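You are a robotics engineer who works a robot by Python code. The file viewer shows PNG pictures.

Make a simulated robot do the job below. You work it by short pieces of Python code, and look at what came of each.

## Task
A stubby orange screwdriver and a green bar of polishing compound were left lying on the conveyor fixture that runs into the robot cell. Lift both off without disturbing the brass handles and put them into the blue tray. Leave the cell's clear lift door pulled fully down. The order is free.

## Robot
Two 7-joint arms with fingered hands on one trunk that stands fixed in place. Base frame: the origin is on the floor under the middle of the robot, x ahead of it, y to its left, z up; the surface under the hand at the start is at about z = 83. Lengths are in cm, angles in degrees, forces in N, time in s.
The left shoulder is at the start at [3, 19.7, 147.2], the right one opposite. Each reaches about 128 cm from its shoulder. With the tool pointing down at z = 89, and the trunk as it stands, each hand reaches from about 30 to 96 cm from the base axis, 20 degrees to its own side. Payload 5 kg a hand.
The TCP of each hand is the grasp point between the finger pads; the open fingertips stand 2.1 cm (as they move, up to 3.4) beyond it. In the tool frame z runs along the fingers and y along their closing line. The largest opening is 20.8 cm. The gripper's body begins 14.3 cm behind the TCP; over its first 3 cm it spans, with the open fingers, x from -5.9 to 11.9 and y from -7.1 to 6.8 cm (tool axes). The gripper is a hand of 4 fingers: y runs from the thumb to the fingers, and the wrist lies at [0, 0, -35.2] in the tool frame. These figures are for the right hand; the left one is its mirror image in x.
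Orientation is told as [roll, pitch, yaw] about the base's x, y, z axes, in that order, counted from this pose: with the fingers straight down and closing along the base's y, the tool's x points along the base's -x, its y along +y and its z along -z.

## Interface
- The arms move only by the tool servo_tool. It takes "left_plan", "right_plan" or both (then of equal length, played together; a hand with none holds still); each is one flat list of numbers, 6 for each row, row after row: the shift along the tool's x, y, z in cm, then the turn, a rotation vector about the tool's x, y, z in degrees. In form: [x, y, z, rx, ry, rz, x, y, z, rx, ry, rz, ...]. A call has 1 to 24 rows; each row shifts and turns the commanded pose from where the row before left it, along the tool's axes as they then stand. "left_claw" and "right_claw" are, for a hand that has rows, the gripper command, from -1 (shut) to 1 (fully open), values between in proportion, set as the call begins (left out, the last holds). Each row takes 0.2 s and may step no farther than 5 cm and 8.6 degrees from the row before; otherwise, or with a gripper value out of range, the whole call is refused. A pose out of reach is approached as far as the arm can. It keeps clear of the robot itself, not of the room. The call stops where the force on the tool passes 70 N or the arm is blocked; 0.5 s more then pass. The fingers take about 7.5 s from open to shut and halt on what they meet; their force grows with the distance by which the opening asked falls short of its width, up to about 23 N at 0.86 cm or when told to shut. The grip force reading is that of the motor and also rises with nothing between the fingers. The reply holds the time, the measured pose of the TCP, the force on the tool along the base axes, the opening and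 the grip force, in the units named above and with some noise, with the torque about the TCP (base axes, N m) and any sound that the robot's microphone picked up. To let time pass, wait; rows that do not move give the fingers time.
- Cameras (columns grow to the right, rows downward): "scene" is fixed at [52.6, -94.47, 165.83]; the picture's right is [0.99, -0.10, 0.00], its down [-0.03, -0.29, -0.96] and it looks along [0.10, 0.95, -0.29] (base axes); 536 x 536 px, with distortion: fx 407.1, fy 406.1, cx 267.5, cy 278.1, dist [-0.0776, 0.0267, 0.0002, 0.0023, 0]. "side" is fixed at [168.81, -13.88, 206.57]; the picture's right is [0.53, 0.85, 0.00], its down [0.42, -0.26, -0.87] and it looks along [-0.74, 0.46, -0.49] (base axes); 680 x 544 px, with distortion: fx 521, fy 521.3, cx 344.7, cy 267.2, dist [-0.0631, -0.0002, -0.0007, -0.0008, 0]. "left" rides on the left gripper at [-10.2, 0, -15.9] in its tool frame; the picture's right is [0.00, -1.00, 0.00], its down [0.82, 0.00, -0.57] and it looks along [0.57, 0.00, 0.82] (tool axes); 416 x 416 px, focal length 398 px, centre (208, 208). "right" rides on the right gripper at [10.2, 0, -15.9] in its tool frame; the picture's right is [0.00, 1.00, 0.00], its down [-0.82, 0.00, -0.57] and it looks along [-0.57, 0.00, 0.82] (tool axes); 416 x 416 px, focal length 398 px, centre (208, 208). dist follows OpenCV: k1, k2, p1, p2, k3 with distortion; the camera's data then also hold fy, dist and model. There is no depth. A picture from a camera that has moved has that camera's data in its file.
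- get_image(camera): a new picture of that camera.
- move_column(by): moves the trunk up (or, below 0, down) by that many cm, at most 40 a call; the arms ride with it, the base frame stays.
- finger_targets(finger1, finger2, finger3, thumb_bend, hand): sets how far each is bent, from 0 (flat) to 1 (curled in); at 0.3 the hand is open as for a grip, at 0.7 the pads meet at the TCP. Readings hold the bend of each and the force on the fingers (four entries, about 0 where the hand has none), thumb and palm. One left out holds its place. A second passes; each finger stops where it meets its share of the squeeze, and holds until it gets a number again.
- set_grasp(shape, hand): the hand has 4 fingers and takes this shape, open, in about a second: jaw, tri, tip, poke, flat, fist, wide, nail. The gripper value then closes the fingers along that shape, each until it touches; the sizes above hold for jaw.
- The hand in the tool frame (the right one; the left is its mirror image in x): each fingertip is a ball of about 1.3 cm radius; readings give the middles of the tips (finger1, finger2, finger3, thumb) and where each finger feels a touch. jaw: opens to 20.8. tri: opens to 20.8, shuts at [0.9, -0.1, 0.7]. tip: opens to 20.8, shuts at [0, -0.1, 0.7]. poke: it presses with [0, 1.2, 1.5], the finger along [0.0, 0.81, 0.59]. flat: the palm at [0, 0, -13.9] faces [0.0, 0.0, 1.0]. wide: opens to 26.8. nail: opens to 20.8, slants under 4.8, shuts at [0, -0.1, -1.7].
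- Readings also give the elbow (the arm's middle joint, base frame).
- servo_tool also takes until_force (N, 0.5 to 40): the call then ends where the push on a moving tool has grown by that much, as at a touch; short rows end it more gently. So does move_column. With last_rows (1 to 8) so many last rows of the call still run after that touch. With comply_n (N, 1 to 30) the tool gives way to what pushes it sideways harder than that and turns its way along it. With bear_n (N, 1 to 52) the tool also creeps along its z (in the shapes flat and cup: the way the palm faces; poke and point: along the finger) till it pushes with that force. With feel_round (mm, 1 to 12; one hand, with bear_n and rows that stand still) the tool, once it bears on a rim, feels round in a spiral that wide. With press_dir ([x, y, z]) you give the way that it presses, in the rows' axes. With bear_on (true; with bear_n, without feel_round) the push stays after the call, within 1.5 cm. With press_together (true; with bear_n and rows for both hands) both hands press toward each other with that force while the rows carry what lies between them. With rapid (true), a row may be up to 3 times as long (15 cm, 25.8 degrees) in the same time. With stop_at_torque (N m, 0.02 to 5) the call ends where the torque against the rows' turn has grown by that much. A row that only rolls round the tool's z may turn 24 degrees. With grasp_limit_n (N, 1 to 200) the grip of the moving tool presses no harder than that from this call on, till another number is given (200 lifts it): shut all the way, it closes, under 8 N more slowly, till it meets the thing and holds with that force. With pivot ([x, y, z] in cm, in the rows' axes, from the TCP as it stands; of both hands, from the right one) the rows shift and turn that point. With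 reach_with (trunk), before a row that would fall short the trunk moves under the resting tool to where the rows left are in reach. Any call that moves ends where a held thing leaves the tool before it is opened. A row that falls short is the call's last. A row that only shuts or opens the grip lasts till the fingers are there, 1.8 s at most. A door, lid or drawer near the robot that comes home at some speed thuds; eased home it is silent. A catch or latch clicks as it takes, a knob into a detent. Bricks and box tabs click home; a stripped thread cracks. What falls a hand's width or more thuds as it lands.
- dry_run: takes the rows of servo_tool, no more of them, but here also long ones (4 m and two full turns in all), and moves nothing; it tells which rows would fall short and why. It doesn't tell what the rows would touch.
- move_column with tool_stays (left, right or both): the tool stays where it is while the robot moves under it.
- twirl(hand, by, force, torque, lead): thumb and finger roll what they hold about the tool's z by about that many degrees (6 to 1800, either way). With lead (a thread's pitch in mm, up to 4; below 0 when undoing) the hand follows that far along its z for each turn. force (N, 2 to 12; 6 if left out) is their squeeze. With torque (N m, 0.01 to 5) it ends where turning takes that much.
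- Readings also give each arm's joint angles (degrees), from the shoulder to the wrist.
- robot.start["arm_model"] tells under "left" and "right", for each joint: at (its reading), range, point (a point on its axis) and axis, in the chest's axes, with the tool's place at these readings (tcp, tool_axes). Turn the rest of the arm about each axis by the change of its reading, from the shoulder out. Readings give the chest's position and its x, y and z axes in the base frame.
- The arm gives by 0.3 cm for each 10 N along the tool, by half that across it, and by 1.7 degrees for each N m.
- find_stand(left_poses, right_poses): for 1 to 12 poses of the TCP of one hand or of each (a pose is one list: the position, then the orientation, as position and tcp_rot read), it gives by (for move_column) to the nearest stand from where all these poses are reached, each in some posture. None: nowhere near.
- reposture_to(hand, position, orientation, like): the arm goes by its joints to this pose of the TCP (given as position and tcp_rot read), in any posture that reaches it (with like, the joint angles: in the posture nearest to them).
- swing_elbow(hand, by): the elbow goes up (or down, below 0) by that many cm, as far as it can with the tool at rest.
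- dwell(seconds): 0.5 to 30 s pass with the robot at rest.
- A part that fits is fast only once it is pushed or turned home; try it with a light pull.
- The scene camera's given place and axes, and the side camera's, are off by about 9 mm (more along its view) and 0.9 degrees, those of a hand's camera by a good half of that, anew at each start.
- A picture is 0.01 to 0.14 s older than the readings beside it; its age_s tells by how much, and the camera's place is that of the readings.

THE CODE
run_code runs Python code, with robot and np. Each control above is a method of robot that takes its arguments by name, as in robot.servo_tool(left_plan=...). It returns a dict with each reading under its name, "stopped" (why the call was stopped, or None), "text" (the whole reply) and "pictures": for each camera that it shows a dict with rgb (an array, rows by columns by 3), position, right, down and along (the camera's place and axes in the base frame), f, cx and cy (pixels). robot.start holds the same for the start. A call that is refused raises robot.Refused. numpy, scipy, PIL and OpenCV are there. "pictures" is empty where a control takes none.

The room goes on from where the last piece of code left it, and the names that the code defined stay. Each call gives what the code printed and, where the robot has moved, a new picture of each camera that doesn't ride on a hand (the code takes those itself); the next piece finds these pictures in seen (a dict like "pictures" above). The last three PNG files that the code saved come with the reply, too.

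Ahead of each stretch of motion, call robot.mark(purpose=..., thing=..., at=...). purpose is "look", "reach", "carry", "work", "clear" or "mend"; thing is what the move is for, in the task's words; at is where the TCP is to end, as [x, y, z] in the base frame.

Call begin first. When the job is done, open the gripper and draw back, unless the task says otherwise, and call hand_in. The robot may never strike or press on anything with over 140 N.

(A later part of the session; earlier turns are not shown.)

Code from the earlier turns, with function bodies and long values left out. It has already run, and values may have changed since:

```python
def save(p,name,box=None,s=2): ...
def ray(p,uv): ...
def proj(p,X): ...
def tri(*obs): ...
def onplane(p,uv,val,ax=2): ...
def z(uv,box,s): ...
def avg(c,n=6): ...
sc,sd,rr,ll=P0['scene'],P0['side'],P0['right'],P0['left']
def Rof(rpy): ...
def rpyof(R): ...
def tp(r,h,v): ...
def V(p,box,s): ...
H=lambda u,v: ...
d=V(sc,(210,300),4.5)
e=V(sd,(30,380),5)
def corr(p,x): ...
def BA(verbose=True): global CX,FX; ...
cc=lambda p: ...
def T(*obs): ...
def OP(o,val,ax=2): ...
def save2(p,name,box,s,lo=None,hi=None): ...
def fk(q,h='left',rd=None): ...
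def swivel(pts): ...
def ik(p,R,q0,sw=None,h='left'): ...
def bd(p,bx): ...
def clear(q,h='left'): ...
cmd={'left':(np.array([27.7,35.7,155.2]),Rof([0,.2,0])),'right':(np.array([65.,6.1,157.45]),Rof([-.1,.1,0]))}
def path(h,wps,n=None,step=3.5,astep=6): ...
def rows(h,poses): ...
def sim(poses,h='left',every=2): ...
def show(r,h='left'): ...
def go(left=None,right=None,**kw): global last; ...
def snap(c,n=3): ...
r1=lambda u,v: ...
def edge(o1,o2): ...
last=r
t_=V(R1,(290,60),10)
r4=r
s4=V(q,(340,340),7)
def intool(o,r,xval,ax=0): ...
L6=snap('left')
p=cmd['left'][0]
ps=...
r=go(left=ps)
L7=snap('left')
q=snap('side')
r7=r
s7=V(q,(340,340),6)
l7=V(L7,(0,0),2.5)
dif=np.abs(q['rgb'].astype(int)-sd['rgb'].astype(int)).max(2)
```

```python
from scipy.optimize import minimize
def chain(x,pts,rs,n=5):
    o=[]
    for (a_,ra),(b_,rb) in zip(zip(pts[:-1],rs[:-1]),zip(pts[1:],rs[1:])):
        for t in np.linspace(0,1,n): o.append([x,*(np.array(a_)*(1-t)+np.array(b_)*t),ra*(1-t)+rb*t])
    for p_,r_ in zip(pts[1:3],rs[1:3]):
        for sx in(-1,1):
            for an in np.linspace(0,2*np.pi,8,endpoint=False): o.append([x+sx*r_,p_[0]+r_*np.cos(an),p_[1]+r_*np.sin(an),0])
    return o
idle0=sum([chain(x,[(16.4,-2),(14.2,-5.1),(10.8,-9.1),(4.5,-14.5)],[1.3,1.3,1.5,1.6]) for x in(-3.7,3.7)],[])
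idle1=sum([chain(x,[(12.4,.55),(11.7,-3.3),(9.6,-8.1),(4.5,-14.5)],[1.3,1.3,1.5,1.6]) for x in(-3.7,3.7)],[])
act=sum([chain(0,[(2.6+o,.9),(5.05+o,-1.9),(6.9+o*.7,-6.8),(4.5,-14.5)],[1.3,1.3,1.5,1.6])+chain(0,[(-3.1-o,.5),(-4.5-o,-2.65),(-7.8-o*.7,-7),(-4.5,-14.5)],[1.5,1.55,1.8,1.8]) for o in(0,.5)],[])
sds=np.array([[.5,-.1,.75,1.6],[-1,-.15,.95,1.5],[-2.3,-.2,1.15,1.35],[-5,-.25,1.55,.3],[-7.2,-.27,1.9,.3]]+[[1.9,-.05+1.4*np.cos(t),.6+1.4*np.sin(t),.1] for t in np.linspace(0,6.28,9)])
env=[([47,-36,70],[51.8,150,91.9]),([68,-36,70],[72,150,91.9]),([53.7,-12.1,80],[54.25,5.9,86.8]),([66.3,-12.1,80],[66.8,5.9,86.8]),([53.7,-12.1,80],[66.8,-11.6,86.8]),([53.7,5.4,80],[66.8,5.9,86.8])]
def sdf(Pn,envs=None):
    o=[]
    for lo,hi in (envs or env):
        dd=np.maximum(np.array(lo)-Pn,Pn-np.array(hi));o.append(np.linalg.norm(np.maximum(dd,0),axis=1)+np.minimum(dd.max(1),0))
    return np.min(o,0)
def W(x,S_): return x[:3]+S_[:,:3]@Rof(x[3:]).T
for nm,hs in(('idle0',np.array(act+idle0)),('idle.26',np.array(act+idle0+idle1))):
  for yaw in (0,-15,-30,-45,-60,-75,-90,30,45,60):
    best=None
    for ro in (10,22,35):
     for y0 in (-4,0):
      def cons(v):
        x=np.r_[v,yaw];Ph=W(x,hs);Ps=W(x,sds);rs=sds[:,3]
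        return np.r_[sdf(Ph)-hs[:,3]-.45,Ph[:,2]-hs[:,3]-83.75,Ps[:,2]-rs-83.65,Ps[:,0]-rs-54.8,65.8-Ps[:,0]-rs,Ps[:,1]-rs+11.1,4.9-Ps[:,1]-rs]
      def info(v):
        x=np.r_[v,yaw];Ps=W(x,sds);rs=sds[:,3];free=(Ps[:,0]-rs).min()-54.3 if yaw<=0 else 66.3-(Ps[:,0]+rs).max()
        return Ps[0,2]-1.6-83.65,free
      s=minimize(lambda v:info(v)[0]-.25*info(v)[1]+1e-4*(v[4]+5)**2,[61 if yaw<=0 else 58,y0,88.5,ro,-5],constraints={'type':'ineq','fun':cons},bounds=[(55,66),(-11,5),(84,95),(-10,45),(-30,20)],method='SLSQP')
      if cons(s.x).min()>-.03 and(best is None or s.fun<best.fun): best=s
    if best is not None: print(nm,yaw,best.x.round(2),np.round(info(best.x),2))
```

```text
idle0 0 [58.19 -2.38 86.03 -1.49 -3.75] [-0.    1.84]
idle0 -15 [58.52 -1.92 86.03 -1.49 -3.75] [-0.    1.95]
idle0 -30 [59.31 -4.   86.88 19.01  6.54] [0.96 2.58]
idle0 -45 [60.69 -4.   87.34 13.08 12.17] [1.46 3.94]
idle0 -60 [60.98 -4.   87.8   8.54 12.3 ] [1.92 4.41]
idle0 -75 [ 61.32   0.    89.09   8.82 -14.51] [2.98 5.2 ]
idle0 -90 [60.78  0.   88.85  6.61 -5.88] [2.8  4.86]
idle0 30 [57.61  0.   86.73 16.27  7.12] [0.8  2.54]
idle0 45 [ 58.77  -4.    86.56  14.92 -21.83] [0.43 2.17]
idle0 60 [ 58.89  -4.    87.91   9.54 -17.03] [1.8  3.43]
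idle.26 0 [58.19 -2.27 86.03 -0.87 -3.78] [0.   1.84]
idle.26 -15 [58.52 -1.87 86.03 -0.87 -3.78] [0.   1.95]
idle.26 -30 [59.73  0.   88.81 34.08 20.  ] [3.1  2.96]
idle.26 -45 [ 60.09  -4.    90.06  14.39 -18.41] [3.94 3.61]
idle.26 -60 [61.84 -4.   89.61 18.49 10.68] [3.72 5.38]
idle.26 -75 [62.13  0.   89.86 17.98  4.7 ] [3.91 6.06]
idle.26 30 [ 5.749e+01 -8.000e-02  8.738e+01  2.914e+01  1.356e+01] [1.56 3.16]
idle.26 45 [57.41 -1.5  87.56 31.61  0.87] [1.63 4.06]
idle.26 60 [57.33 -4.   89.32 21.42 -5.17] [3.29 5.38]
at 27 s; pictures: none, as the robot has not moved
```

```python
def zmin(Pn,rs,m):
    # lowest z offset at which spheres (lowered from above) keep margin m
    zz=np.full(Pn.shape[:-1],-1e9)
    for lo,hi in env:
        dd=np.maximum(0,np.maximum(np.array(lo[:2])-Pn[...,:2],Pn[...,:2]-np.array(hi[:2])));d2=(dd**2).sum(-1);R_=rs+m
        zz=np.maximum(zz,np.where(d2<R_**2,hi[2]+np.sqrt(np.maximum(R_**2-d2,0)),-1e9))
    return (np.maximum(zz,83.65+rs)-Pn[...,2]).max(-1)
XY=np.array([[x,y,0] for x in np.arange(57,64,.25) for y in (-7,-5,-3,-1,1)])
for nm,hs in(('idle0',np.array(act+idle0)),('idle.26',np.array(act+idle0+idle1))):
  for yaw in (-30,-40,-50,-60,-75,-90):
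    out=[]
    for ro in (14,18,22,26,30,35):
      for pi in (-12,-5,0):
        R=Rof([ro,pi,yaw]);Ph=XY[:,None]+hs[:,:3]@R.T;Ps=XY[:,None]+sds[:,:3]@R.T
        zz=np.maximum(zmin(Ph,hs[:,3],.35),zmin(Ps,sds[:,3],.35));drop=zz+Ps[:,0,2]-1.6-83.65;free=(Ps[...,0]-sds[:,3]).min(1)-54.3
        i=np.argmin(drop-.2*free);out.append((round(drop[i]-.2*free[i],2),ro,pi,XY[i,:2].tolist(),round(zz[i],2),round(drop[i],2),round(free[i],2)))
    print(nm,yaw,[float(v) if not isinstance(v,list) else v for v in min(out)])
```

```text
idle0 -30 [0.65, 30.0, -12.0, [60.5, -3.0], 87.49, 1.45, 3.98]
idle0 -40 [1.36, 14.0, -12.0, [61.0, -5.0], 88.34, 2.25, 4.45]
idle0 -50 [1.29, 14.0, -12.0, [62.25, -7.0], 88.54, 2.45, 5.79]
idle0 -60 [1.79, 18.0, -12.0, [62.75, -7.0], 89.16, 3.08, 6.45]
idle0 -75 [2.3, 14.0, -12.0, [61.75, -7.0], 89.53, 3.44, 5.7]
idle0 -90 [2.51, 14.0, 0.0, [61.75, -7.0], 89.7, 3.7, 5.93]
idle.26 -30 [0.65, 30.0, -12.0, [60.5, -3.0], 87.49, 1.45, 3.98]
idle.26 -40 [2.27, 26.0, 0.0, [61.25, -7.0], 89.18, 3.21, 4.68]
idle.26 -50 [2.28, 22.0, 0.0, [62.25, -7.0], 89.41, 3.43, 5.77]
idle.26 -60 [2.22, 22.0, 0.0, [62.75, -7.0], 89.49, 3.5, 6.43]
idle.26 -75 [2.77, 18.0, 0.0, [62.25, -7.0], 90.01, 4.01, 6.21]
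idle.26 -90 [2.51, 14.0, 0.0, [61.75, -7.0], 89.7, 3.7, 5.93]
at 27 s; pictures: none, as the robot has not moved
```

```python
hs=np.array(act+idle0+idle1)
XY=np.array([[x,y,0] for x in np.arange(56.5,63,.5) for y in np.arange(-9,3.1,1.)])
SDo=[]
for yaw in range(-50,51,5):
    bd_=np.full(len(XY),99.);bp=np.zeros((len(XY),6));bf=np.zeros((len(XY),len(sds),2))
    for ro in (0,7,14,22,30):
      for pi in (-20,-12,-5,3):
        R=Rof([ro,pi,yaw]);Ph=XY[:,None]+hs[:,:3]@R.T;Ps=XY[:,None]+sds[:,:3]@R.T
        zz=np.maximum(zmin(Ph,hs[:,3],.35),zmin(Ps,sds[:,3],.35));drop=zz+Ps[:,0,2]-1.6-83.65
        ins=((Ps[...,0]-sds[:,3]).min(1)>54.7)&((Ps[...,0]+sds[:,3]).max(1)<65.85)&((Ps[...,1]-sds[:,3]).min(1)>-11.15)&((Ps[...,1]+sds[:,3]).max(1)<4.95)
        k=ins&(drop<bd_);bd_[k]=drop[k];bp[k]=np.c_[XY[:,:2],zz,np.tile([ro,pi,yaw],(len(XY),1))][k];bf[k]=Ps[k][...,:2]
    SDo+=[(bd_[i],bp[i],bf[i]) for i in range(len(XY)) if bd_[i]<2.6]
actb=sum([chain(0,[(7.7+o,.85),(8.7+o,-2.7),(8.6+o*.5,-7.5),(4.5,-14.5)],[1.3,1.3,1.5,1.6])+chain(0,[(-7.9-o,.55),(-8.2-o,-2.9),(-9.4-o*.5,-7.8),(-4.5,-14.5)],[1.5,1.55,1.8,1.8]) for o in(0,.25)],[])
hb=np.array(actb+idle0+idle1)
bar=np.array([[x,y,zv,0] for x in(-1.9,1.9) for y in(-6.45,6.45) for zv in(2.9,)])
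XYb=np.array([[x,y,0] for x in np.arange(56.25,64.6,.5) for y in np.arange(-5.5,-.5,.25)])
Bo=[]
for yaw in list(range(-35,36,5))+list(range(145,216,5)):
    bd_=np.full(len(XYb),99.);bp=np.zeros((len(XYb),7));bc=np.zeros((len(XYb),2))
    for ro in (-12,-9,0,9,12):
      for pi in (-15,0,15):
        R=Rof([ro,pi,yaw]);Ph=XYb[:,None]+hb[:,:3]@R.T;Ps=XYb[:,None]+bar[:,:3]@R.T
        zz=np.maximum(zmin(Ph,hb[:,3],.2),zmin(Ps,bar[:,3],.2));drop=zz+Ps[...,2].mean(1)-83.65
        ins=(Ps[...,0].min(1)>54.6)&(Ps[...,0].max(1)<65.95)&(Ps[...,1].min(1)>-11.25)&(Ps[...,1].max(1)<5.05)
        k=ins&(drop<bd_);bd_[k]=drop[k];bp[k]=np.c_[XYb[:,:2],zz,np.tile([ro,pi,yaw],(len(XYb),1)),zz+Ps[...,2].min(1)-83.65][k];bc[k]=Ps[k][...,:2].mean(1)
    Bo+=[(bd_[i],bp[i],bc[i]) for i in range(len(XYb)) if bd_[i]<2.6]
print(len(SDo),len(Bo),min(b_[0] for b_ in Bo))
Bd=np.array([b_[0] for b_ in Bo]);Bp=np.array([b_[1] for b_ in Bo]);Bc=np.array([b_[2] for b_ in Bo]);ya=np.radians(Bp[:,5])
res=[]
for dr,pp,ff in SDo:
    rel=ff[None]-Bc[:,None];u=rel[...,0]*np.cos(ya)[:,None]+rel[...,1]*np.sin(ya)[:,None];v=-rel[...,0]*np.sin(ya)[:,None]+rel[...,1]*np.cos(ya)[:,None]
    gap=(np.hypot(np.maximum(abs(u)-1.9,0),np.maximum(abs(v)-6.45,0))-sds[:,3]).min(1)
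    k=np.where(gap>.3)[0]
    if len(k): i=k[np.argmin(Bd[k])];res.append((dr+Bd[i],dr,Bd[i],gap[i],pp,Bp[i]))
res.sort(key=lambda t:t[0])
np.set_printoptions(suppress=True,linewidth=200)
for t in res[:25]: print(np.round(t[:4],2),t[4].round(1),t[5].round(1))
```

```text
397 1411 1.5276422494786601
[3.32 1.72 1.6  0.35] [57.5  1.  87.6 30.   3.  20. ] [ 62.2  -4.2  88.    9.  -15.  165.    0.1]
[3.32 1.72 1.6  0.5 ] [57.5  1.  87.6 30.   3.  25. ] [ 62.2  -4.2  88.    9.  -15.  165.    0.1]
[3.32 1.72 1.6  0.4 ] [57.5  0.  87.6 30.   3.  30. ] [ 62.2  -4.2  88.    9.  -15.  165.    0.1]
[3.32 1.72 1.61 0.36] [57.   1.  87.6 30.   3.  10. ] [63.2 -4.2 88.1 -9.   0.   5.   0.6]
[3.32 1.72 1.61 0.38] [57.5 -1.  87.6 30.   3.  35. ] [63.2 -4.2 88.1 -9.   0.   5.   0.6]
[3.32 1.72 1.61 0.59] [57.5 -1.  87.6 30.   3.  40. ] [63.2 -4.2 88.1 -9.   0.   5.   0.6]
[3.38 1.72 1.66 0.38] [58.   1.  87.6 30.   3.  15. ] [ 61.8  -4.   88.2  12.    0.  160.    0.3]
[3.38 1.72 1.66 0.38] [57.5  1.  87.6 30.   3.  15. ] [ 61.2  -4.   88.2  12.    0.  160.    0.3]
[3.38 1.72 1.66 0.53] [58.   1.  87.6 30.   3.  20. ] [ 61.8  -4.   88.2  12.    0.  160.    0.3]
[3.38 1.72 1.66 0.68] [58.   1.  87.6 30.   3.  25. ] [ 61.8  -4.   88.2  12.    0.  160.    0.3]
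[3.38 1.72 1.66 0.5 ] [58.   0.  87.6 30.   3.  30. ] [ 61.8  -4.   88.2  12.    0.  160.    0.3]
[3.38 1.72 1.66 0.5 ] [57.5 -2.  87.6 30.   3.  40. ] [ 61.8  -4.   88.2  12.    0.  160.    0.3]
[3.38 1.72 1.66 0.41] [58.  -1.  87.6 30.   3.  40. ] [ 61.8  -4.   88.2  12.    0.  160.    0.3]
[3.39 1.84 1.55 0.4 ] [57.   2.  87.8 30.   3.  10. ] [ 61.2  -4.2  88.    9.  -15.  160.    0.1]
[3.41 1.81 1.6  0.5 ] [57.5  2.  87.7 30.   3.  15. ] [ 62.2  -4.2  88.    9.  -15.  165.    0.1]
[3.44 1.83 1.61 0.33] [57.   2.  87.8 30.  -5.   0. ] [63.2 -4.2 88.1 -9.   0.   5.   0.6]
[3.44 1.84 1.6  0.36] [57.5  2.  87.8 30.   3.  10. ] [ 62.2  -4.2  88.    9.  -15.  165.    0.1]
[3.45 1.79 1.66 0.33] [58.   2.  87.8 30.  -5.   5. ] [ 61.8  -4.   88.2  12.    0.  160.    0.3]
[3.45 1.79 1.66 0.31] [57.5  2.  87.8 30.  -5.   0. ] [ 61.8  -4.   88.2  12.    0.  160.    0.3]
[3.45 1.85 1.6  0.59] [57.   2.  87.8 30.   3.   5. ] [ 62.2  -4.2  88.    9.  -15.  165.    0.1]
[3.47 1.81 1.66 0.73] [58.   2.  87.7 30.   3.  15. ] [ 61.8  -4.   88.2  12.    0.  160.    0.3]
[3.49 1.94 1.55 0.32] [57.   3.  87.9 30.  -5.  -5. ] [ 61.2  -4.2  88.    9.  -15.  160.    0.1]
[3.49 1.94 1.55 0.46] [57.   3.  87.9 30.  -5.   0. ] [ 61.2  -4.2  88.    9.  -15.  160.    0.1]
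[3.5  1.84 1.66 0.59] [58.   2.  87.8 30.   3.  10. ] [ 61.8  -4.   88.2  12.    0.  160.    0.3]
[3.51 1.9  1.61 0.31] [ 57.5   3.   87.9  30.  -12.   -5. ] [62.8 -4.2 88.1 -9.   0.   5.   0.6]
at 27 s; pictures: none, as the robot has not moved
```

```python
Rp=Rof([28,-2,10]);pa=np.array([58.3,2.5,96.5])
ps=path('left',[([72,32,104],Rof([21,-4,-8])),([60,6,101],Rof([27,-2,8])),(pa,Rp)],n=22);sim(ps,every=3)
print(robot.dry_run(left_plan=rows('left',ps))['text'])
for y in (1,1.5,2,2.5):
  for x in (57.3,57.8):
    Ph=np.array([x,y,0])+hs[:,:3]@Rp.T;Ps=np.array([x,y,0])+sds[:,:3]@Rp.T;zz=zmin(Ph,hs[:,3],.3);print(x,y,zz.round(2),(zz+Ps[0,2]-1.6-83.65).round(2),(Ps[:,0]-sds[:,3]).min().round(2),Ps[4].round(2),Ps[0].round(2))
```

```text
[ 82.  56. 102.] [  4.  59. -33.  75.  -0.  28.  51.] err 0.0 el [ 46.  32. 165.] wr [ 75.  47. 136.] sw -9 wall 18.4 door 16.7
[ 78.  48. 103.] [ -9.  59. -40.  87.   1.  24.  62.] err 0.0 el [ 46.  24. 169.] wr [ 73.  38. 137.] sw -14 wall 25.5 door 25.3
[ 75.  40. 104.] [-21.  61. -46.  95.   4.  22.  72.] err 0.0 el [ 45.  15. 171.] wr [ 70.  29. 137.] sw -19 wall 32.4 door 33.7
[ 72.  32. 104.] [-32.  65. -49. 100.   7.  23.  82.] err 0.0 el [ 43.   6. 171.] wr [ 68.  19. 137.] sw -24 wall 32.7 door 41.8
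[ 68.  23. 104.] [-42.  70. -51. 103.  11.  27.  92.] err 0.0 el [ 39.  -2. 170.] wr [ 66.  10. 136.] sw -28 wall 32.7 door 50.2
[ 64.  15. 103.] [-50.  75. -51. 102.  14.  33. 102.] err 0.0 el [ 36.  -9. 168.] wr [ 63.   1. 135.] sw -32 wall 32.7 door 58.4
[ 61.   8. 102.] [-57.  80. -50.  99.  17.  40. 111.] err 0.0 el [ 32. -14. 166.] wr [ 62.  -8. 133.] sw -34 wall 32.7 door 61.6
[58.  2. 96.] [-59.  87. -48.  94.  20.  44. 119.] err 0.0 el [ 30. -18. 160.] wr [ 60. -14. 128.] sw -36 wall 32.7 door 61.6
every row is in reach
left fingertips at the last pose, as now bent (base frame): [[59.8, 14.2, 101.9], [57.8, 5.1, 97.0], [52.5, 12.9, 101.7], [58.8, 0.1, 94.6]]
57.3 1 88.3 2.32 55.07 [64.33  2.9  -1.55] [56.79  1.18 -0.73]
57.8 1 88.28 2.3 55.57 [64.83  2.9  -1.55] [57.29  1.18 -0.73]
57.3 1.5 88.3 2.32 55.07 [64.33  3.4  -1.55] [56.79  1.68 -0.73]
57.8 1.5 88.28 2.3 55.57 [64.83  3.4  -1.55] [57.29  1.68 -0.73]
57.3 2 88.3 2.32 55.07 [64.33  3.9  -1.55] [56.79  2.18 -0.73]
57.8 2 88.28 2.3 55.57 [64.83  3.9  -1.55] [57.29  2.18 -0.73]
57.3 2.5 88.3 2.32 55.07 [64.33  4.4  -1.55] [56.79  2.68 -0.73]
57.8 2.5 88.28 2.3 55.57 [64.83  4.4  -1.55] [57.29  2.68 -0.73]
at 27 s; pictures: scene, side
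```

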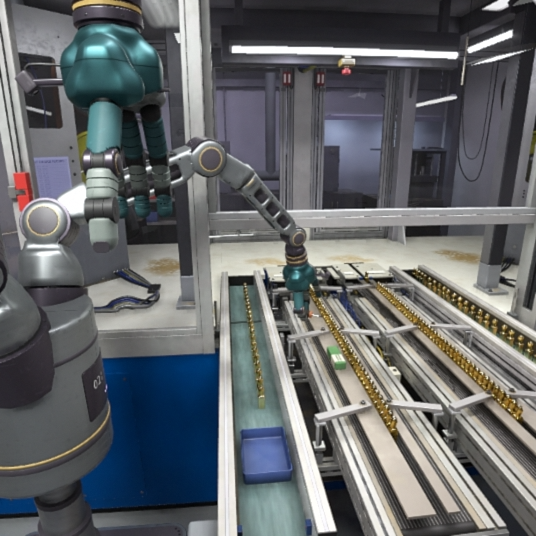

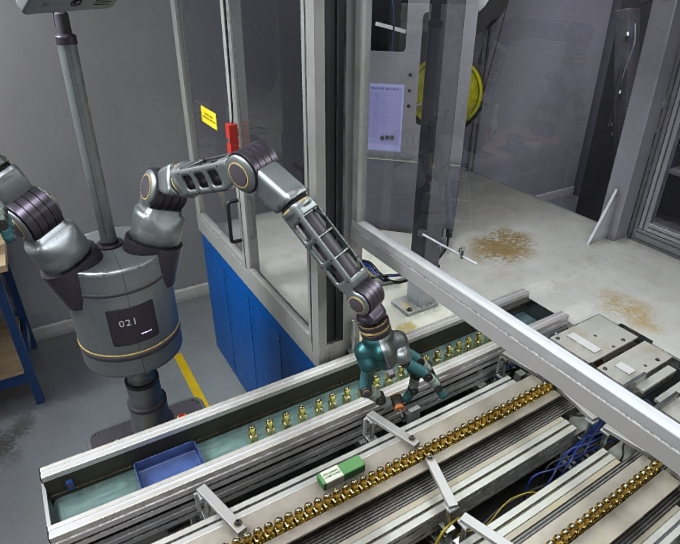

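```python
for ro in (22,26,30):
 for yaw,pi in ((0,-5),(0,0),(3,0),(5,2)):
  o=[]
  for y in (1,1.5,2,2.5):
    x=57.5;R=Rof([ro,pi,yaw]);Ph=np.array([x,y,0])+hs[:,:3]@R.T;Ps=np.array([x,y,0])+sds[:,:3]@R.T;zz=zmin(Ph,hs[:,3],.3);o.append((round(zz,2),round(zz+Ps[0,2]-1.6-83.65,2)))
  print(ro,pi,yaw,np.array(o).tolist())
Rp=Rof([28,-2,0]);pa=np.array([59.,3,99.])
q0=np.array(last['left_joint angles'])
for sw in (0,10):
    qh,er=ik(pa,Rp,np.array([-30,50,-10,95,-20,30,130.]),sw);print(qh.round(1),er)
    for t in np.linspace(0,1,9):
        q=q0+(qh-q0)*t;P_,R_,pts,_=fk(q);print(P_.round(1),rpyof(R_).round(),pts[3].round(),pts[5].round(),min(clear(q)['wall'].values()),min(clear(q)['door'].values()))
```

```text
22 -5 0 [[87.55, 1.52], [87.92, 1.9], [88.12, 2.1], [88.25, 2.23]]
22 0 0 [[87.54, 1.56], [87.92, 1.93], [88.12, 2.14], [88.25, 2.27]]
22 0 3 [[88.55, 2.57], [88.55, 2.57], [88.55, 2.57], [88.55, 2.57]]
22 2 5 [[88.76, 2.8], [88.76, 2.8], [88.76, 2.8], [88.76, 2.8]]
26 -5 0 [[87.53, 1.52], [87.68, 1.67], [87.92, 1.92], [88.06, 2.05]]
26 0 0 [[87.29, 1.32], [87.68, 1.71], [87.92, 1.95], [88.06, 2.09]]
26 0 3 [[87.72, 1.75], [87.72, 1.75], [87.92, 1.95], [88.06, 2.09]]
26 2 5 [[87.9, 1.95], [87.9, 1.95], [87.92, 1.97], [88.06, 2.11]]
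30 -5 0 [[87.37, 1.38], [87.44, 1.45], [87.72, 1.73], [87.87, 1.88]]
30 0 0 [[87.38, 1.43], [87.43, 1.48], [87.72, 1.77], [87.87, 1.92]]
30 0 3 [[87.38, 1.43], [87.43, 1.48], [87.72, 1.77], [87.87, 1.92]]
30 2 5 [[87.38, 1.45], [87.43, 1.5], [87.72, 1.78], [87.87, 1.93]]
[-39.3  69.4 -18.3  99.1 -37.5  43.4 153.8] 4.578159727089445e-11
[ 82.2  57.9 102.2] [ 16.  -5. -23.] [ 46.  34. 164.] [ 76.  50. 136.] 16.2 14.0
[ 81.9  47.8 100.6] [ 13.  -4. -19.] [ 47.  29. 165.] [ 77.  41. 135.] 21.7 23.2
[80.5 38.5 99.5] [ 12.  -2. -16.] [ 47.  25. 165.] [ 78.  32. 134.] 27.1 32.3
[78.  30.  98.7] [ 12.   0. -12.] [ 47.  20. 166.] [ 77.  23. 133.] 32.1 41.2
[74.8 22.5 98.3] [13.  2. -9.] [ 47.  15. 167.] [ 75.  14. 133.] 32.7 48.8
[71.1 16.1 98.1] [16.  3. -6.] [ 46.  11. 167.] [ 72.   6. 132.] 32.7 52.7
[67.1 10.8 98.2] [20.  3. -4.] [ 44.   6. 168.] [ 68.  -1. 131.] 32.7 55.9
[63.   6.5 98.5] [24.  1. -1.] [ 42.   2. 169.] [ 63.  -8. 131.] 32.7 58.4
[59.  3. 99.] [28. -2. -0.] [ 40.  -3. 169.] [ 58. -14. 130.] 32.7 60.3
[-31.7  67.7  -8.6  99.1 -49.2  48.8 161.7] 1.1300385874776796e-13
[ 82.2  57.9 102.2] [ 16.  -5. -23.] [ 46.  34. 164.] [ 76.  50. 136.] 16.2 14.0
[ 81.3  48.  100.3] [ 12.  -3. -19.] [ 46.  30. 165.] [ 77.  41. 135.] 21.1 22.9
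[79.4 38.8 98.9] [ 11.  -1. -15.] [ 47.  26. 165.] [ 77.  33. 134.] 25.9 31.9
[76.6 30.5 98. ] [ 11.   2. -11.] [ 47.  22. 166.] [ 77.  24. 133.] 30.2 40.6
[73.3 23.3 97.6] [13.  4. -8.] [ 47.  18. 166.] [ 75.  15. 132.] 32.7 46.5
[69.7 17.  97.6] [16.  5. -5.] [ 46.  14. 167.] [ 72.   7. 131.] 32.7 50.0
[66.  11.6 97.8] [20.  5. -3.] [ 45.  10. 168.] [ 68.  -1. 131.] 32.7 53.2
[62.4  7.  98.3] [24.  2. -1.] [ 44.   6. 168.] [ 63.  -7. 130.] 32.7 55.9
[59.  3. 99.] [28. -2. -0.] [ 42.   2. 169.] [ 58. -14. 130.] 32.7 58.1
at 27 s; pictures: none, as the robot has not moved
```

```python
Rp=Rof([29,-2,0]);pa=np.array([59.,3,101.])
qh,er=ik(pa,Rp,np.array([-30,50,-10,95,-20,30,130.]),3)
robot.mark(purpose='carry',thing='stubby orange screwdriver',at=[57.5,1.5,87.6])
r=robot.reposture_to(hand='left',position=[float(x) for x in pa],orientation=[29,-2,0],like=[float(x) for x in qh]);last=r
cmd['left']=(pa.copy(),Rp);show(r);r8=r
L8=snap('left');save(L8,'a.png',s=3)
R8=snap('right');save(R8,'b.png',box=(216,30,416,230),s=5)
```

```text
stopped None clock 31.2
{'position': [59.02, 3.08, 101.13], 'tcp_rot': [29.1, -1.8, 0.0], 'wrist_force': [0.5, 0.0, -0.7], 'torque': [0.01, -0.02, -0.03], 'grip_width': 3.07, 'gripper_force': 9.7, 'shape': 'tip', 'bend': [0.26, 0.65, 0.26, 0.63], 'finger forces': [0.1, 8.2, 0.0, 0.1, 8.4, 0.1], 'fingertips': [[-3.74, 12.35, 0.55], [-0.01, 2.59, 0.88], [3.75, 12.46, 0.57], [0.05, -3.1, 0.5]], 'touch': [None, [0.17, 1.55, 0.81], None, [0.08, -1.78, 0.56]], 'joint angles': [-38.8, 67.1, -16.3, 100.1, -39.9, 46.2, 155.3], 'elbow': [39.19, -0.92, 170.64]}
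{'trunk travel left (down, up)': [-32.4, 16.6], 'chest position': [0.51, -0.22, 147.05]}
swivel 2 {'wall': {'up': 32.9, 'fore': 53.9, 'fore2': 59.3, 'hand': 53.4}, 'door': {'up': 60.2, 'fore': 66.6, 'fore2': 71.7, 'hand': 70.7}} cmd [ 59.   3. 101.] [29. -2.  0.]
at 31 s; pictures: scene, side, a.png, b.png
```

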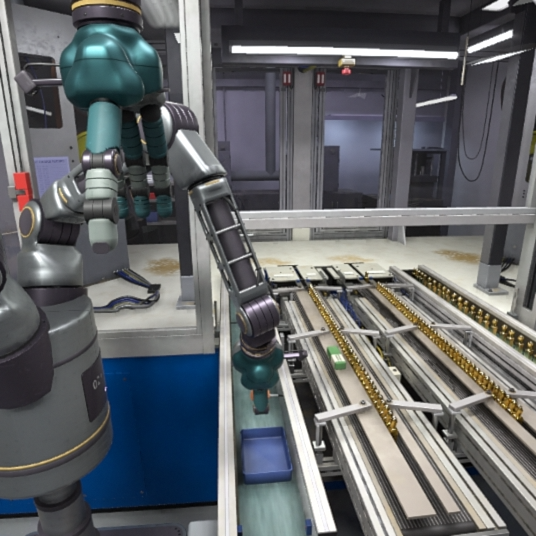

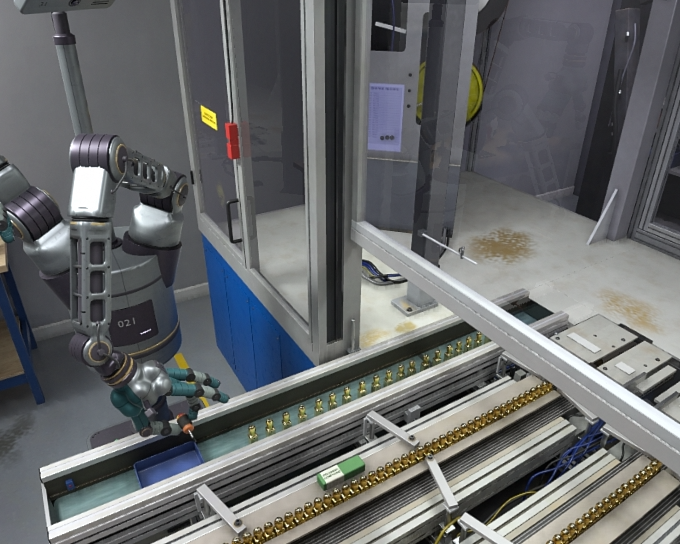

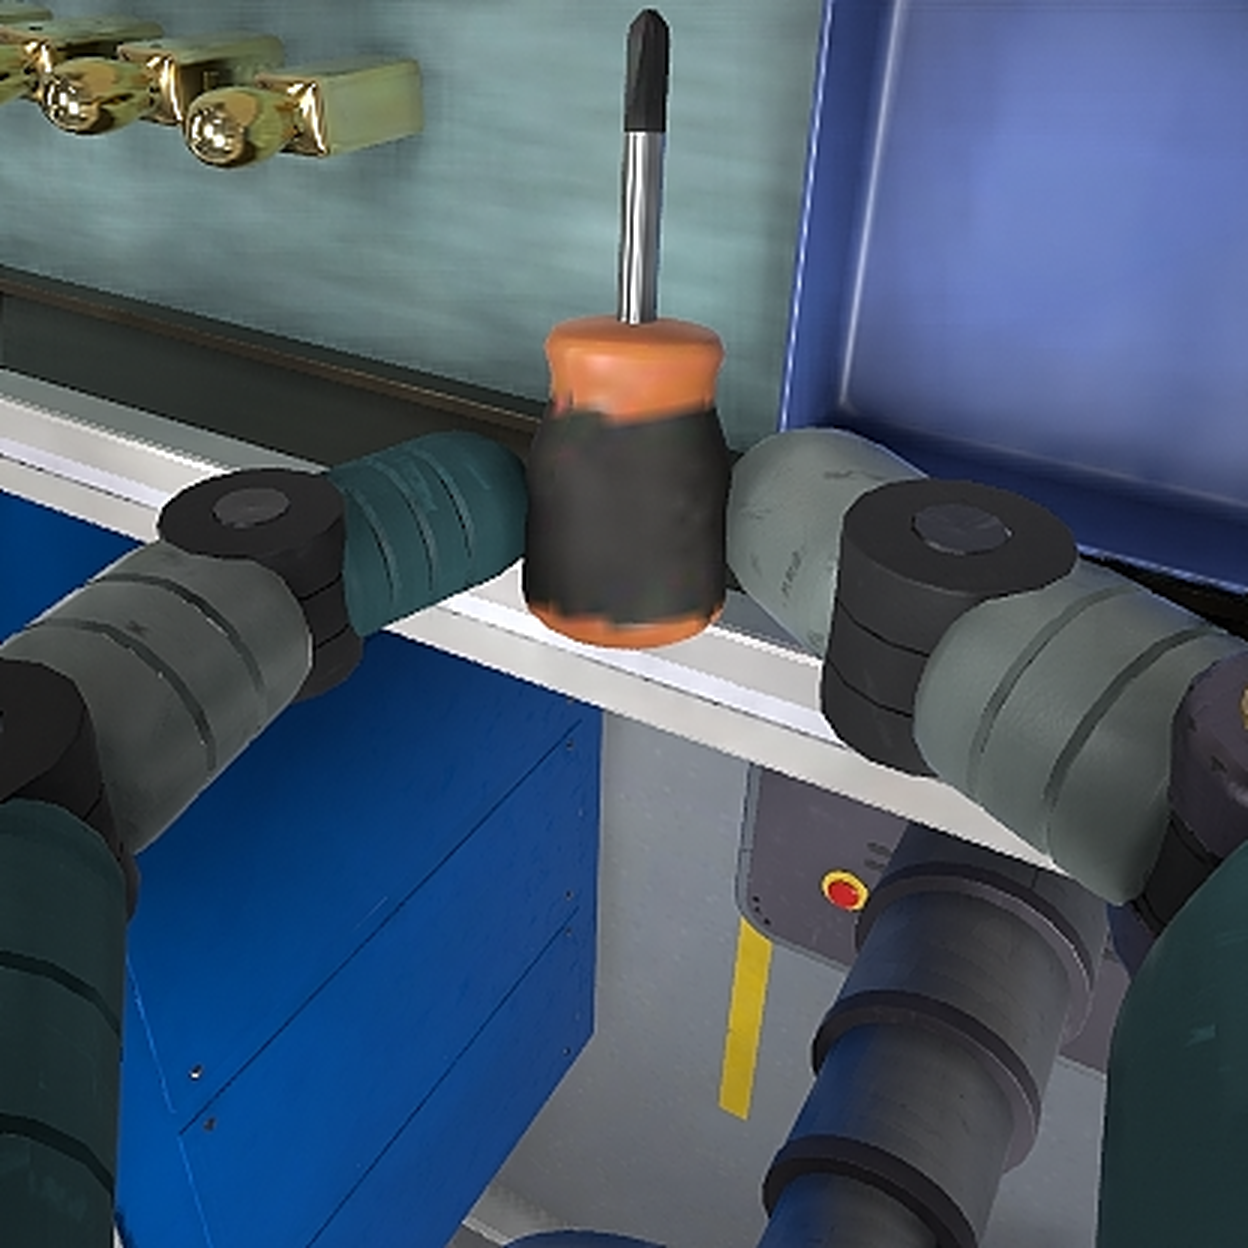

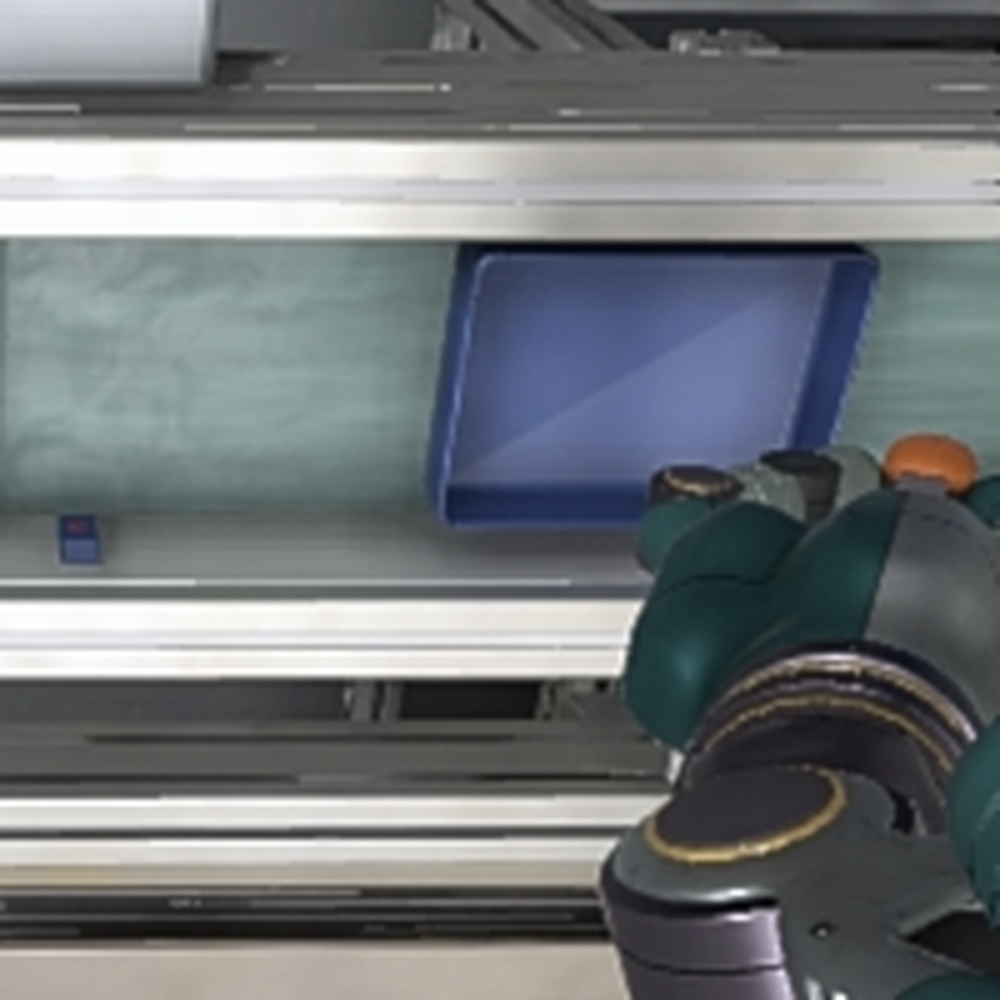

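```python
l8=V(L8,(0,0),3)
print('rim +y',OP(l8(828,0),86.7),OP(l8(783,420),86.7),'rim -x',OP(l8(1200,585),86.7),'floor corner',OP(l8(843,408),83.7),T(l8(843,408),d(155,629),e(822,352)))
print('chan',OP(l8(0,392),91.85),OP(l8(780,648),91.85),edge(l8(780,648),t_(500,180)),edge(l8(1200,585),t_(600,212)))
print('handle',T(l8(222,128),e(1108,240)),T(l8(415,95),d(233,488)))
for S_ in (idle0,idle1): print((np.array([57.8,1.4,87.6])+np.array(S_)[[0,-47],:3]@Rp.T).round(1))
```

```text
rim +y [65.17  5.76 86.7 ] [54.93  5.8  86.7 ] rim -x [53.19 -5.4  86.7 ] floor corner [54.36  5.1  83.7 ] (array([54.58,  5.03, 83.59]), [0.26, 0.25, 0.03])
chan [51.7  32.41 91.85] [51.27  3.35 91.85] (array([51.54,  3.22, 92.23]), array([51.54, -7.76, 92.23])) (array([53.63, -5.38, 87.55]), array([53.63, -3.81, 87.55]))
handle (array([61.28, 21.29, 90.57]), [0.03, 0.03]) (array([61.25, 20.4 , 83.14]), [0.04, 0.04])
[[61.2 14.8 97.4]
 [53.8 14.8 97.2]]
[[61.3 12.5 93.3]
 [53.9 12.5 93. ]]
at 31 s; pictures: none, as the robot has not moved
```

```python
r=go(left=path('left',[([57.9,1.6,94],Rp),([57.6,1.45,90],Rp)],n=6));print(r['stopped'],r['left_wrist_force'],r['left_finger forces'])
if not r['stopped'] and np.linalg.norm(r['left_wrist_force'])<3:
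    r=go(left=path('left',[([57.6,1.45,87.35],Rp)],n=6),until_force=3)
show(r);r9=r
L9=snap('left');save(L9,'a.png',s=2.5)
q=snap('side');save(q,'b.png',box=(90,380,270,510),s=6)
```

```text
None [-0.4, 0.0, 0.1] [0.0, 8.0, 0.0, 0.1, 8.5, 0.0]
stopped None clock 34.6
{'position': [57.48, 1.61, 87.19], 'tcp_rot': [29.0, -1.9, -0.1], 'wrist_force': [0.3, 0.3, -1.0], 'torque': [0.0, 0.01, 0.0], 'grip_width': 3.07, 'gripper_force': 9.7, 'shape': 'tip', 'bend': [0.26, 0.65, 0.26, 0.63], 'finger forces': [0.0, 8.1, 0.0, 0.0, 8.5, 0.0], 'fingertips': [[-3.74, 12.35, 0.55], [-0.01, 2.59, 0.88], [3.75, 12.46, 0.57], [0.05, -3.1, 0.5]], 'touch': [None, [0.09, 1.48, 0.75], None, [0.12, -1.86, 0.6]], 'joint angles': [-41.2, 83.1, -21.4, 92.7, -33.0, 37.5, 155.3], 'elbow': [40.06, -8.19, 159.44]}
{"left joints allow a turn about the tool's z of": [350.0, -30.0], 'trunk travel left (down, up)': [-32.4, 16.6], 'chest position': [0.33, -0.41, 146.99]}
swivel -6 {'wall': {'up': 33.1, 'fore': 61.1, 'fore2': 65.0, 'hand': 54.5}, 'door': {'up': 61.6, 'fore': 73.7, 'fore2': 77.4, 'hand': 78.5}} cmd [57.6   1.45 87.35] [29. -2.  0.]
at 35 s; pictures: scene, side, a.png, b.png
```

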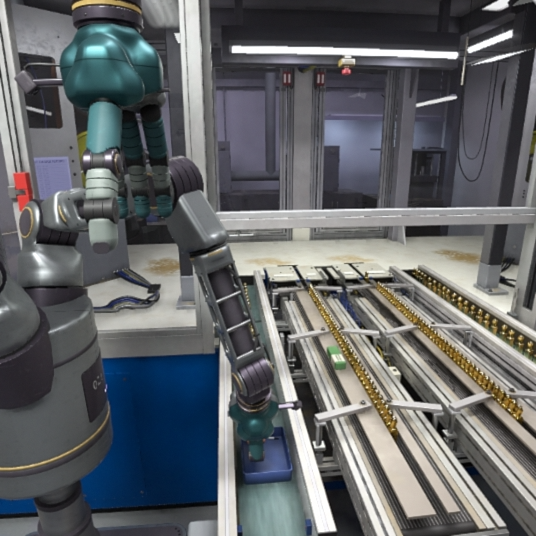

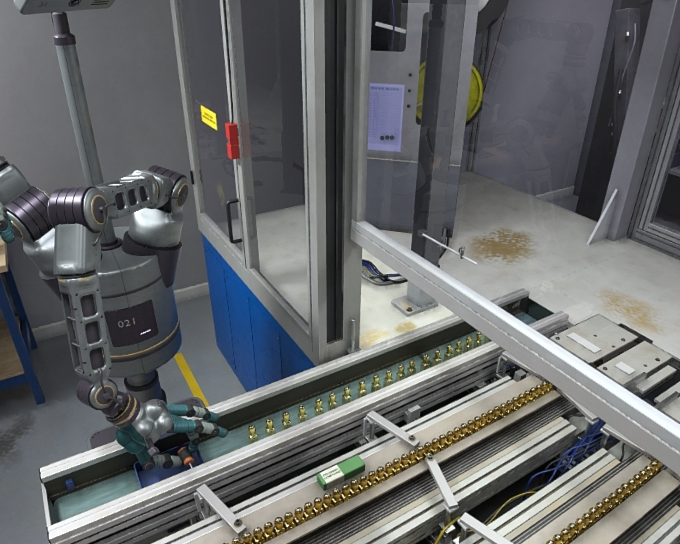

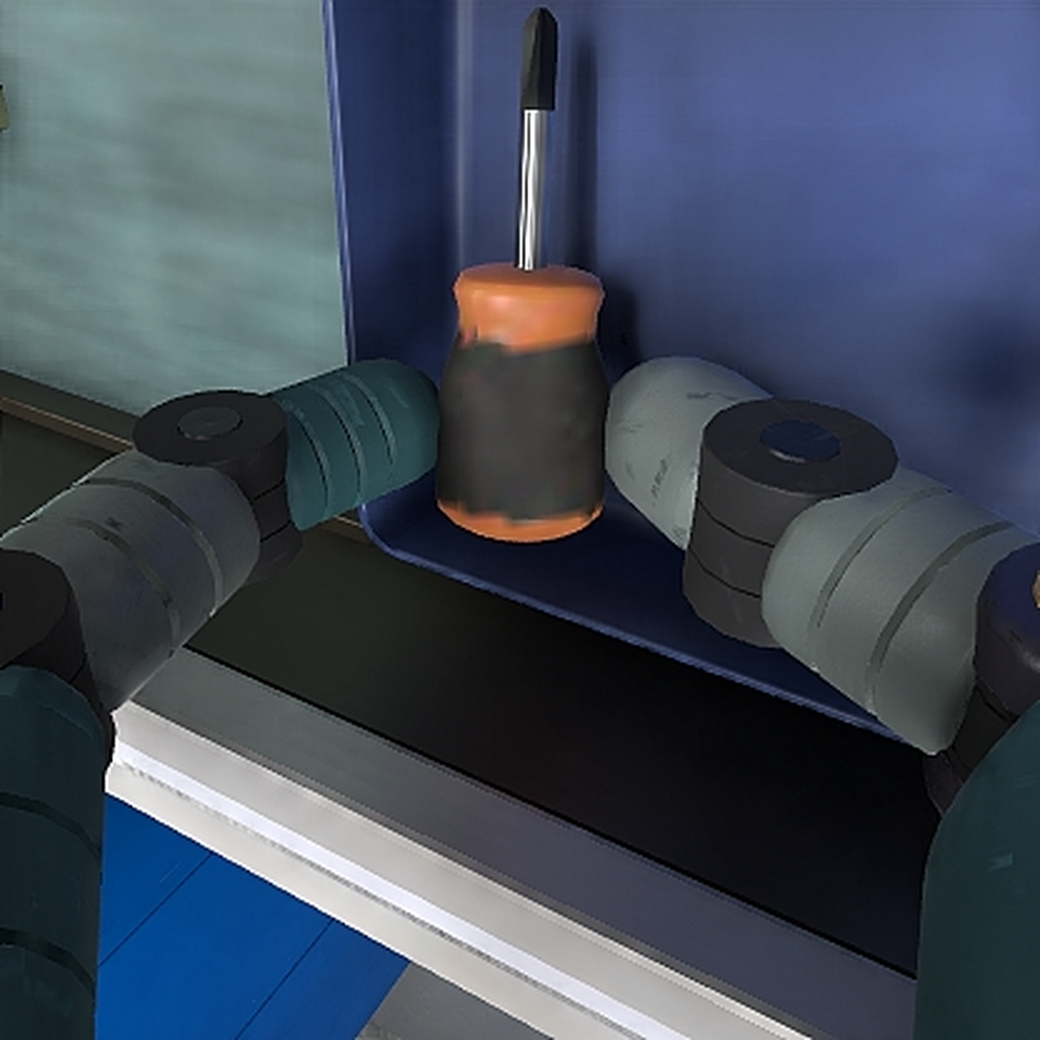

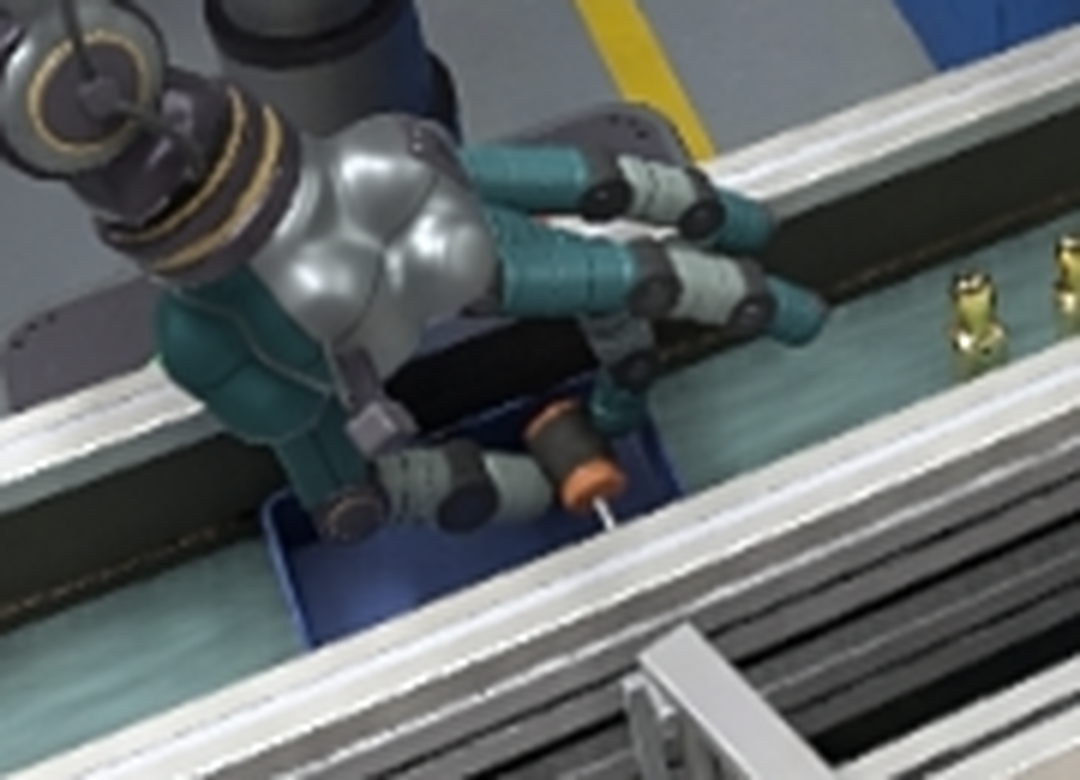

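```python
robot.mark(purpose='clear',thing='stubby orange screwdriver',at=[58,1,99])
r=go(left=path('left',[([57.6,1.4,87.6],Rp)],n=2)+[(np.array([57.6,1.4,87.6]),Rp)]*4,left_claw=-0.58);show(r)
save(snap('left'),'a.png',s=2.5)
```

```text
stopped None clock 36.2
{'position': [57.43, 1.46, 87.55], 'tcp_rot': [29.0, -1.9, -0.1], 'wrist_force': [-0.3, -0.2, -1.0], 'mean force': [0.24, -0.03, 0.22], 'torque': [0.04, -0.01, 0.01], 'grip_width': 4.44, 'gripper_force': 0.1, 'shape': 'tip', 'bend': [0.0, 0.62, 0.0, 0.61], 'finger forces': [0.1, 0.0, 0.1, 0.0, 0.0, 0.0], 'fingertips': [[-3.66, 16.29, -1.81], [0.07, 3.39, 0.78], [3.71, 16.3, -1.89], [-0.04, -3.81, 0.64]], 'joint angles': [-41.4, 82.8, -21.4, 92.9, -32.9, 37.6, 155.3], 'elbow': [39.9, -8.49, 159.7]}
{"left joints allow a turn about the tool's z of": [350.0, -30.0], 'trunk travel left (down, up)': [-32.4, 16.6], 'chest position': [0.31, -0.42, 146.99]}
swivel -6 {'wall': {'up': 33.1, 'fore': 61.2, 'fore2': 65.1, 'hand': 54.6}, 'door': {'up': 61.7, 'fore': 73.7, 'fore2': 77.5, 'hand': 78.4}} cmd [57.6  1.4 87.6] [29. -2.  0.]
at 36 s; pictures: scene, side, a.png
```

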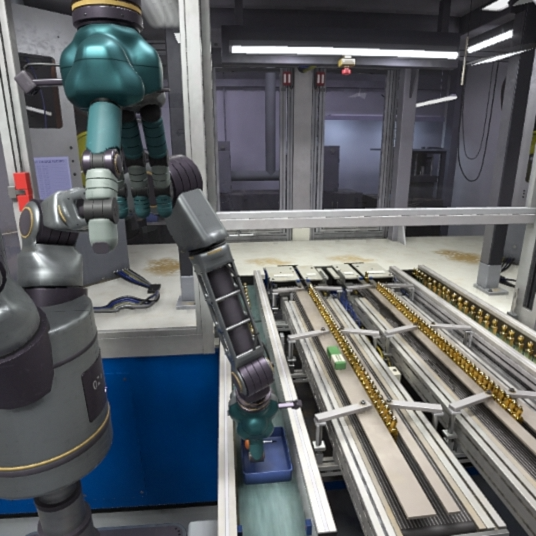

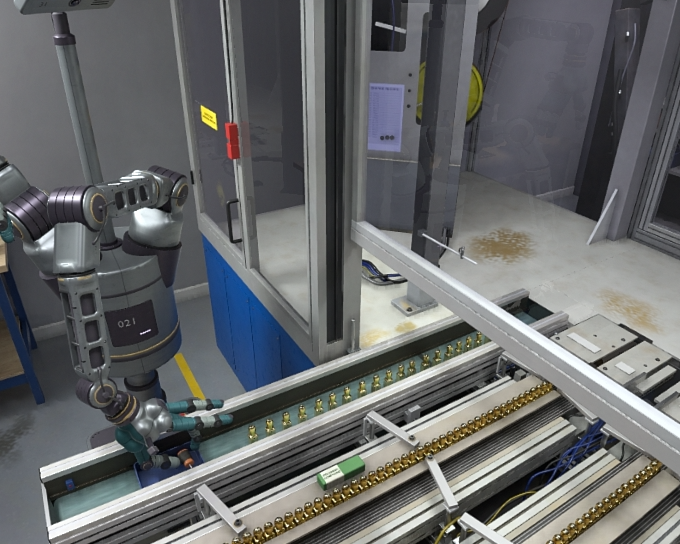

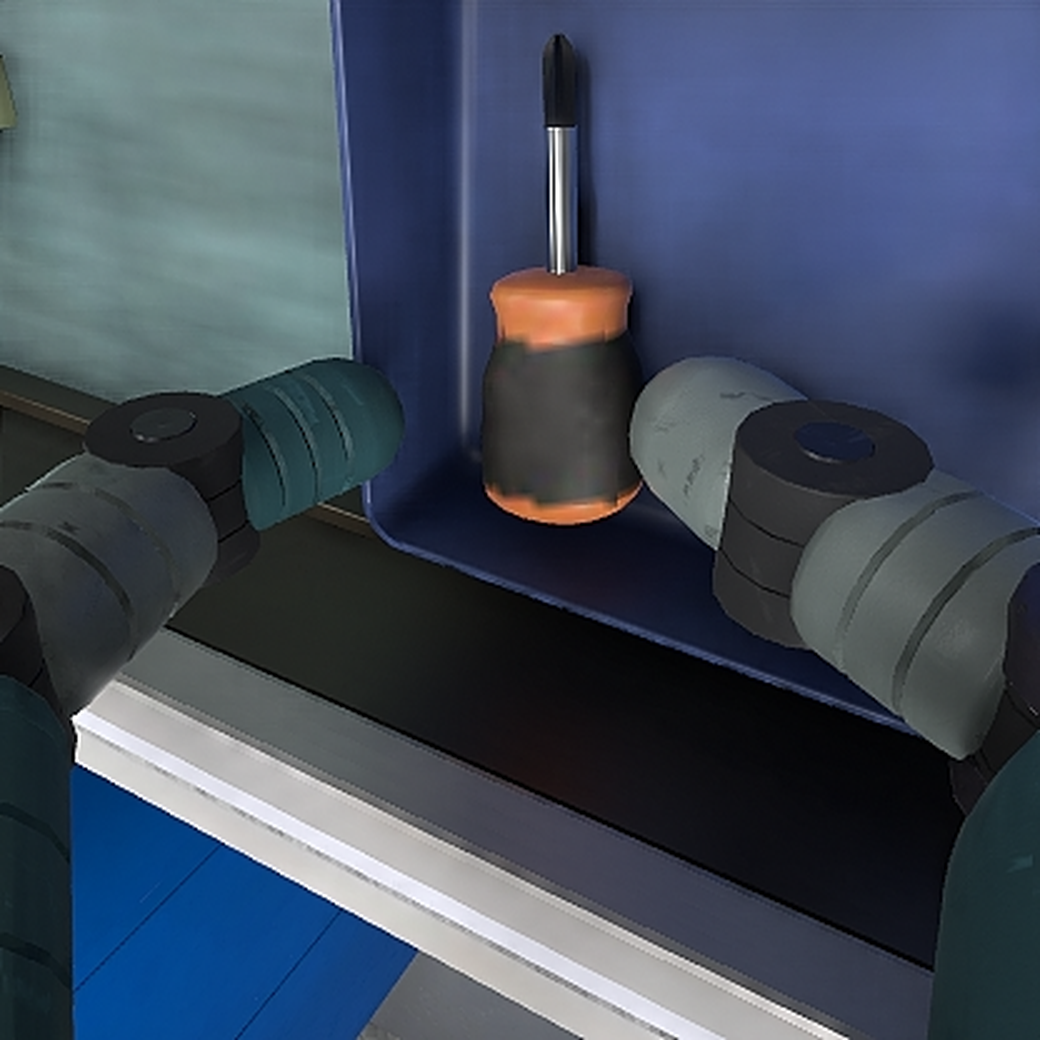

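```python
r=go(left=path('left',[([58,1.2,94],Rp),([60,2.5,100],Rof([25,-3,0]))],n=5));print(r['stopped'],r['left_wrist_force'])
Rb=Rof([0,-10,4]);pb=np.array([89.55,34.95,94.0]);hb_=pb-Rb[:,2]*7
ps=path('left',[([68,12,104],Rof([15,-6,2])),([84,31,104.5],Rof([2,-10,4])),(hb_,Rb)],n=20);sim(ps+[(pb,Rb)],every=4)
robot.mark(purpose='reach',thing='green bar of polishing compound',at=[float(x) for x in pb])
r=go(left=ps,left_claw=0.45);show(r);r10=r
L10=snap('left');save(L10,'a.png',s=3)
q=snap('side');save(q,'b.png',box=(270,380,450,520),s=6)
R10=snap('right');save(R10,'c.png',box=(290,60,400,170),s=8)
```

```text
None [0.0, -1.3, 0.1]
[ 61.   4. 101.] [-39.  65. -22. 102. -34.  38. 148.] err 0.0 el [ 39.  -1. 172.] wr [ 59. -10. 133.] sw -2 wall 33.0 door 60.0
[ 67.  11. 104.] [-30.  58. -22. 103. -35.  33. 140.] err 0.0 el [ 41.   8. 175.] wr [ 64.   1. 137.] sw 1 wall 33.0 door 55.4
[ 73.  18. 104.] [-18.  54. -19.  99. -35.  30. 131.] err 0.0 el [ 43.  16. 174.] wr [ 68.  10. 139.] sw 5 wall 33.0 door 48.2
[ 78.  25. 104.] [ -6.  53. -13.  91. -33.  31. 119.] err 0.0 el [ 44.  25. 172.] wr [ 73.  20. 139.] sw 10 wall 27.3 door 39.7
[ 84.  31. 104.] [  6.  55.  -5.  80. -29.  35. 106.] err 0.0 el [ 44.  32. 168.] wr [ 78.  29. 139.] sw 15 wall 20.3 door 32.6
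[90. 35. 94.] [ 14.  69.  -1.  61. -27.  38.  98.] err 0.0 el [ 48.  34. 155.] wr [ 83.  35. 129.] sw 19 wall 18.2 door 29.1
stopped None clock 43.0
{'position': [88.4, 34.85, 100.76], 'tcp_rot': [0.2, -10.1, 4.3], 'wrist_force': [0.0, 0.6, -0.1], 'torque': [0.01, -0.04, 0.03], 'grip_width': 14.74, 'gripper_force': 0.0, 'shape': 'tip', 'bend': [0.0, 0.41, 0.0, 0.42], 'finger forces': [0.0, 0.0, 0.1, 0.1, 0.0, 0.1], 'fingertips': [[-3.73, 16.17, -1.64], [-0.02, 8.68, 0.9], [3.75, 16.42, -1.89], [0.07, -9.09, 0.55]], 'joint angles': [11.4, 61.1, -2.4, 68.6, -26.1, 38.1, 99.2], 'elbow': [45.91, 34.55, 162.46]}
{"left joints allow a turn about the tool's z of": [290.0, -120.0], 'trunk travel left (down, up)': [-32.4, 16.6], 'chest position': [0.44, -0.0, 146.99]}
swivel 18 {'wall': {'up': 17.8, 'fore': 17.8, 'fore2': 21.8, 'hand': 40.6}, 'door': {'up': 30.2, 'fore': 30.2, 'fore2': 29.1, 'hand': 30.3}} cmd [ 88.34  34.87 100.89] [  0. -10.   4.]
at 43 s; pictures: scene, side, a.png, b.png, c.png
```

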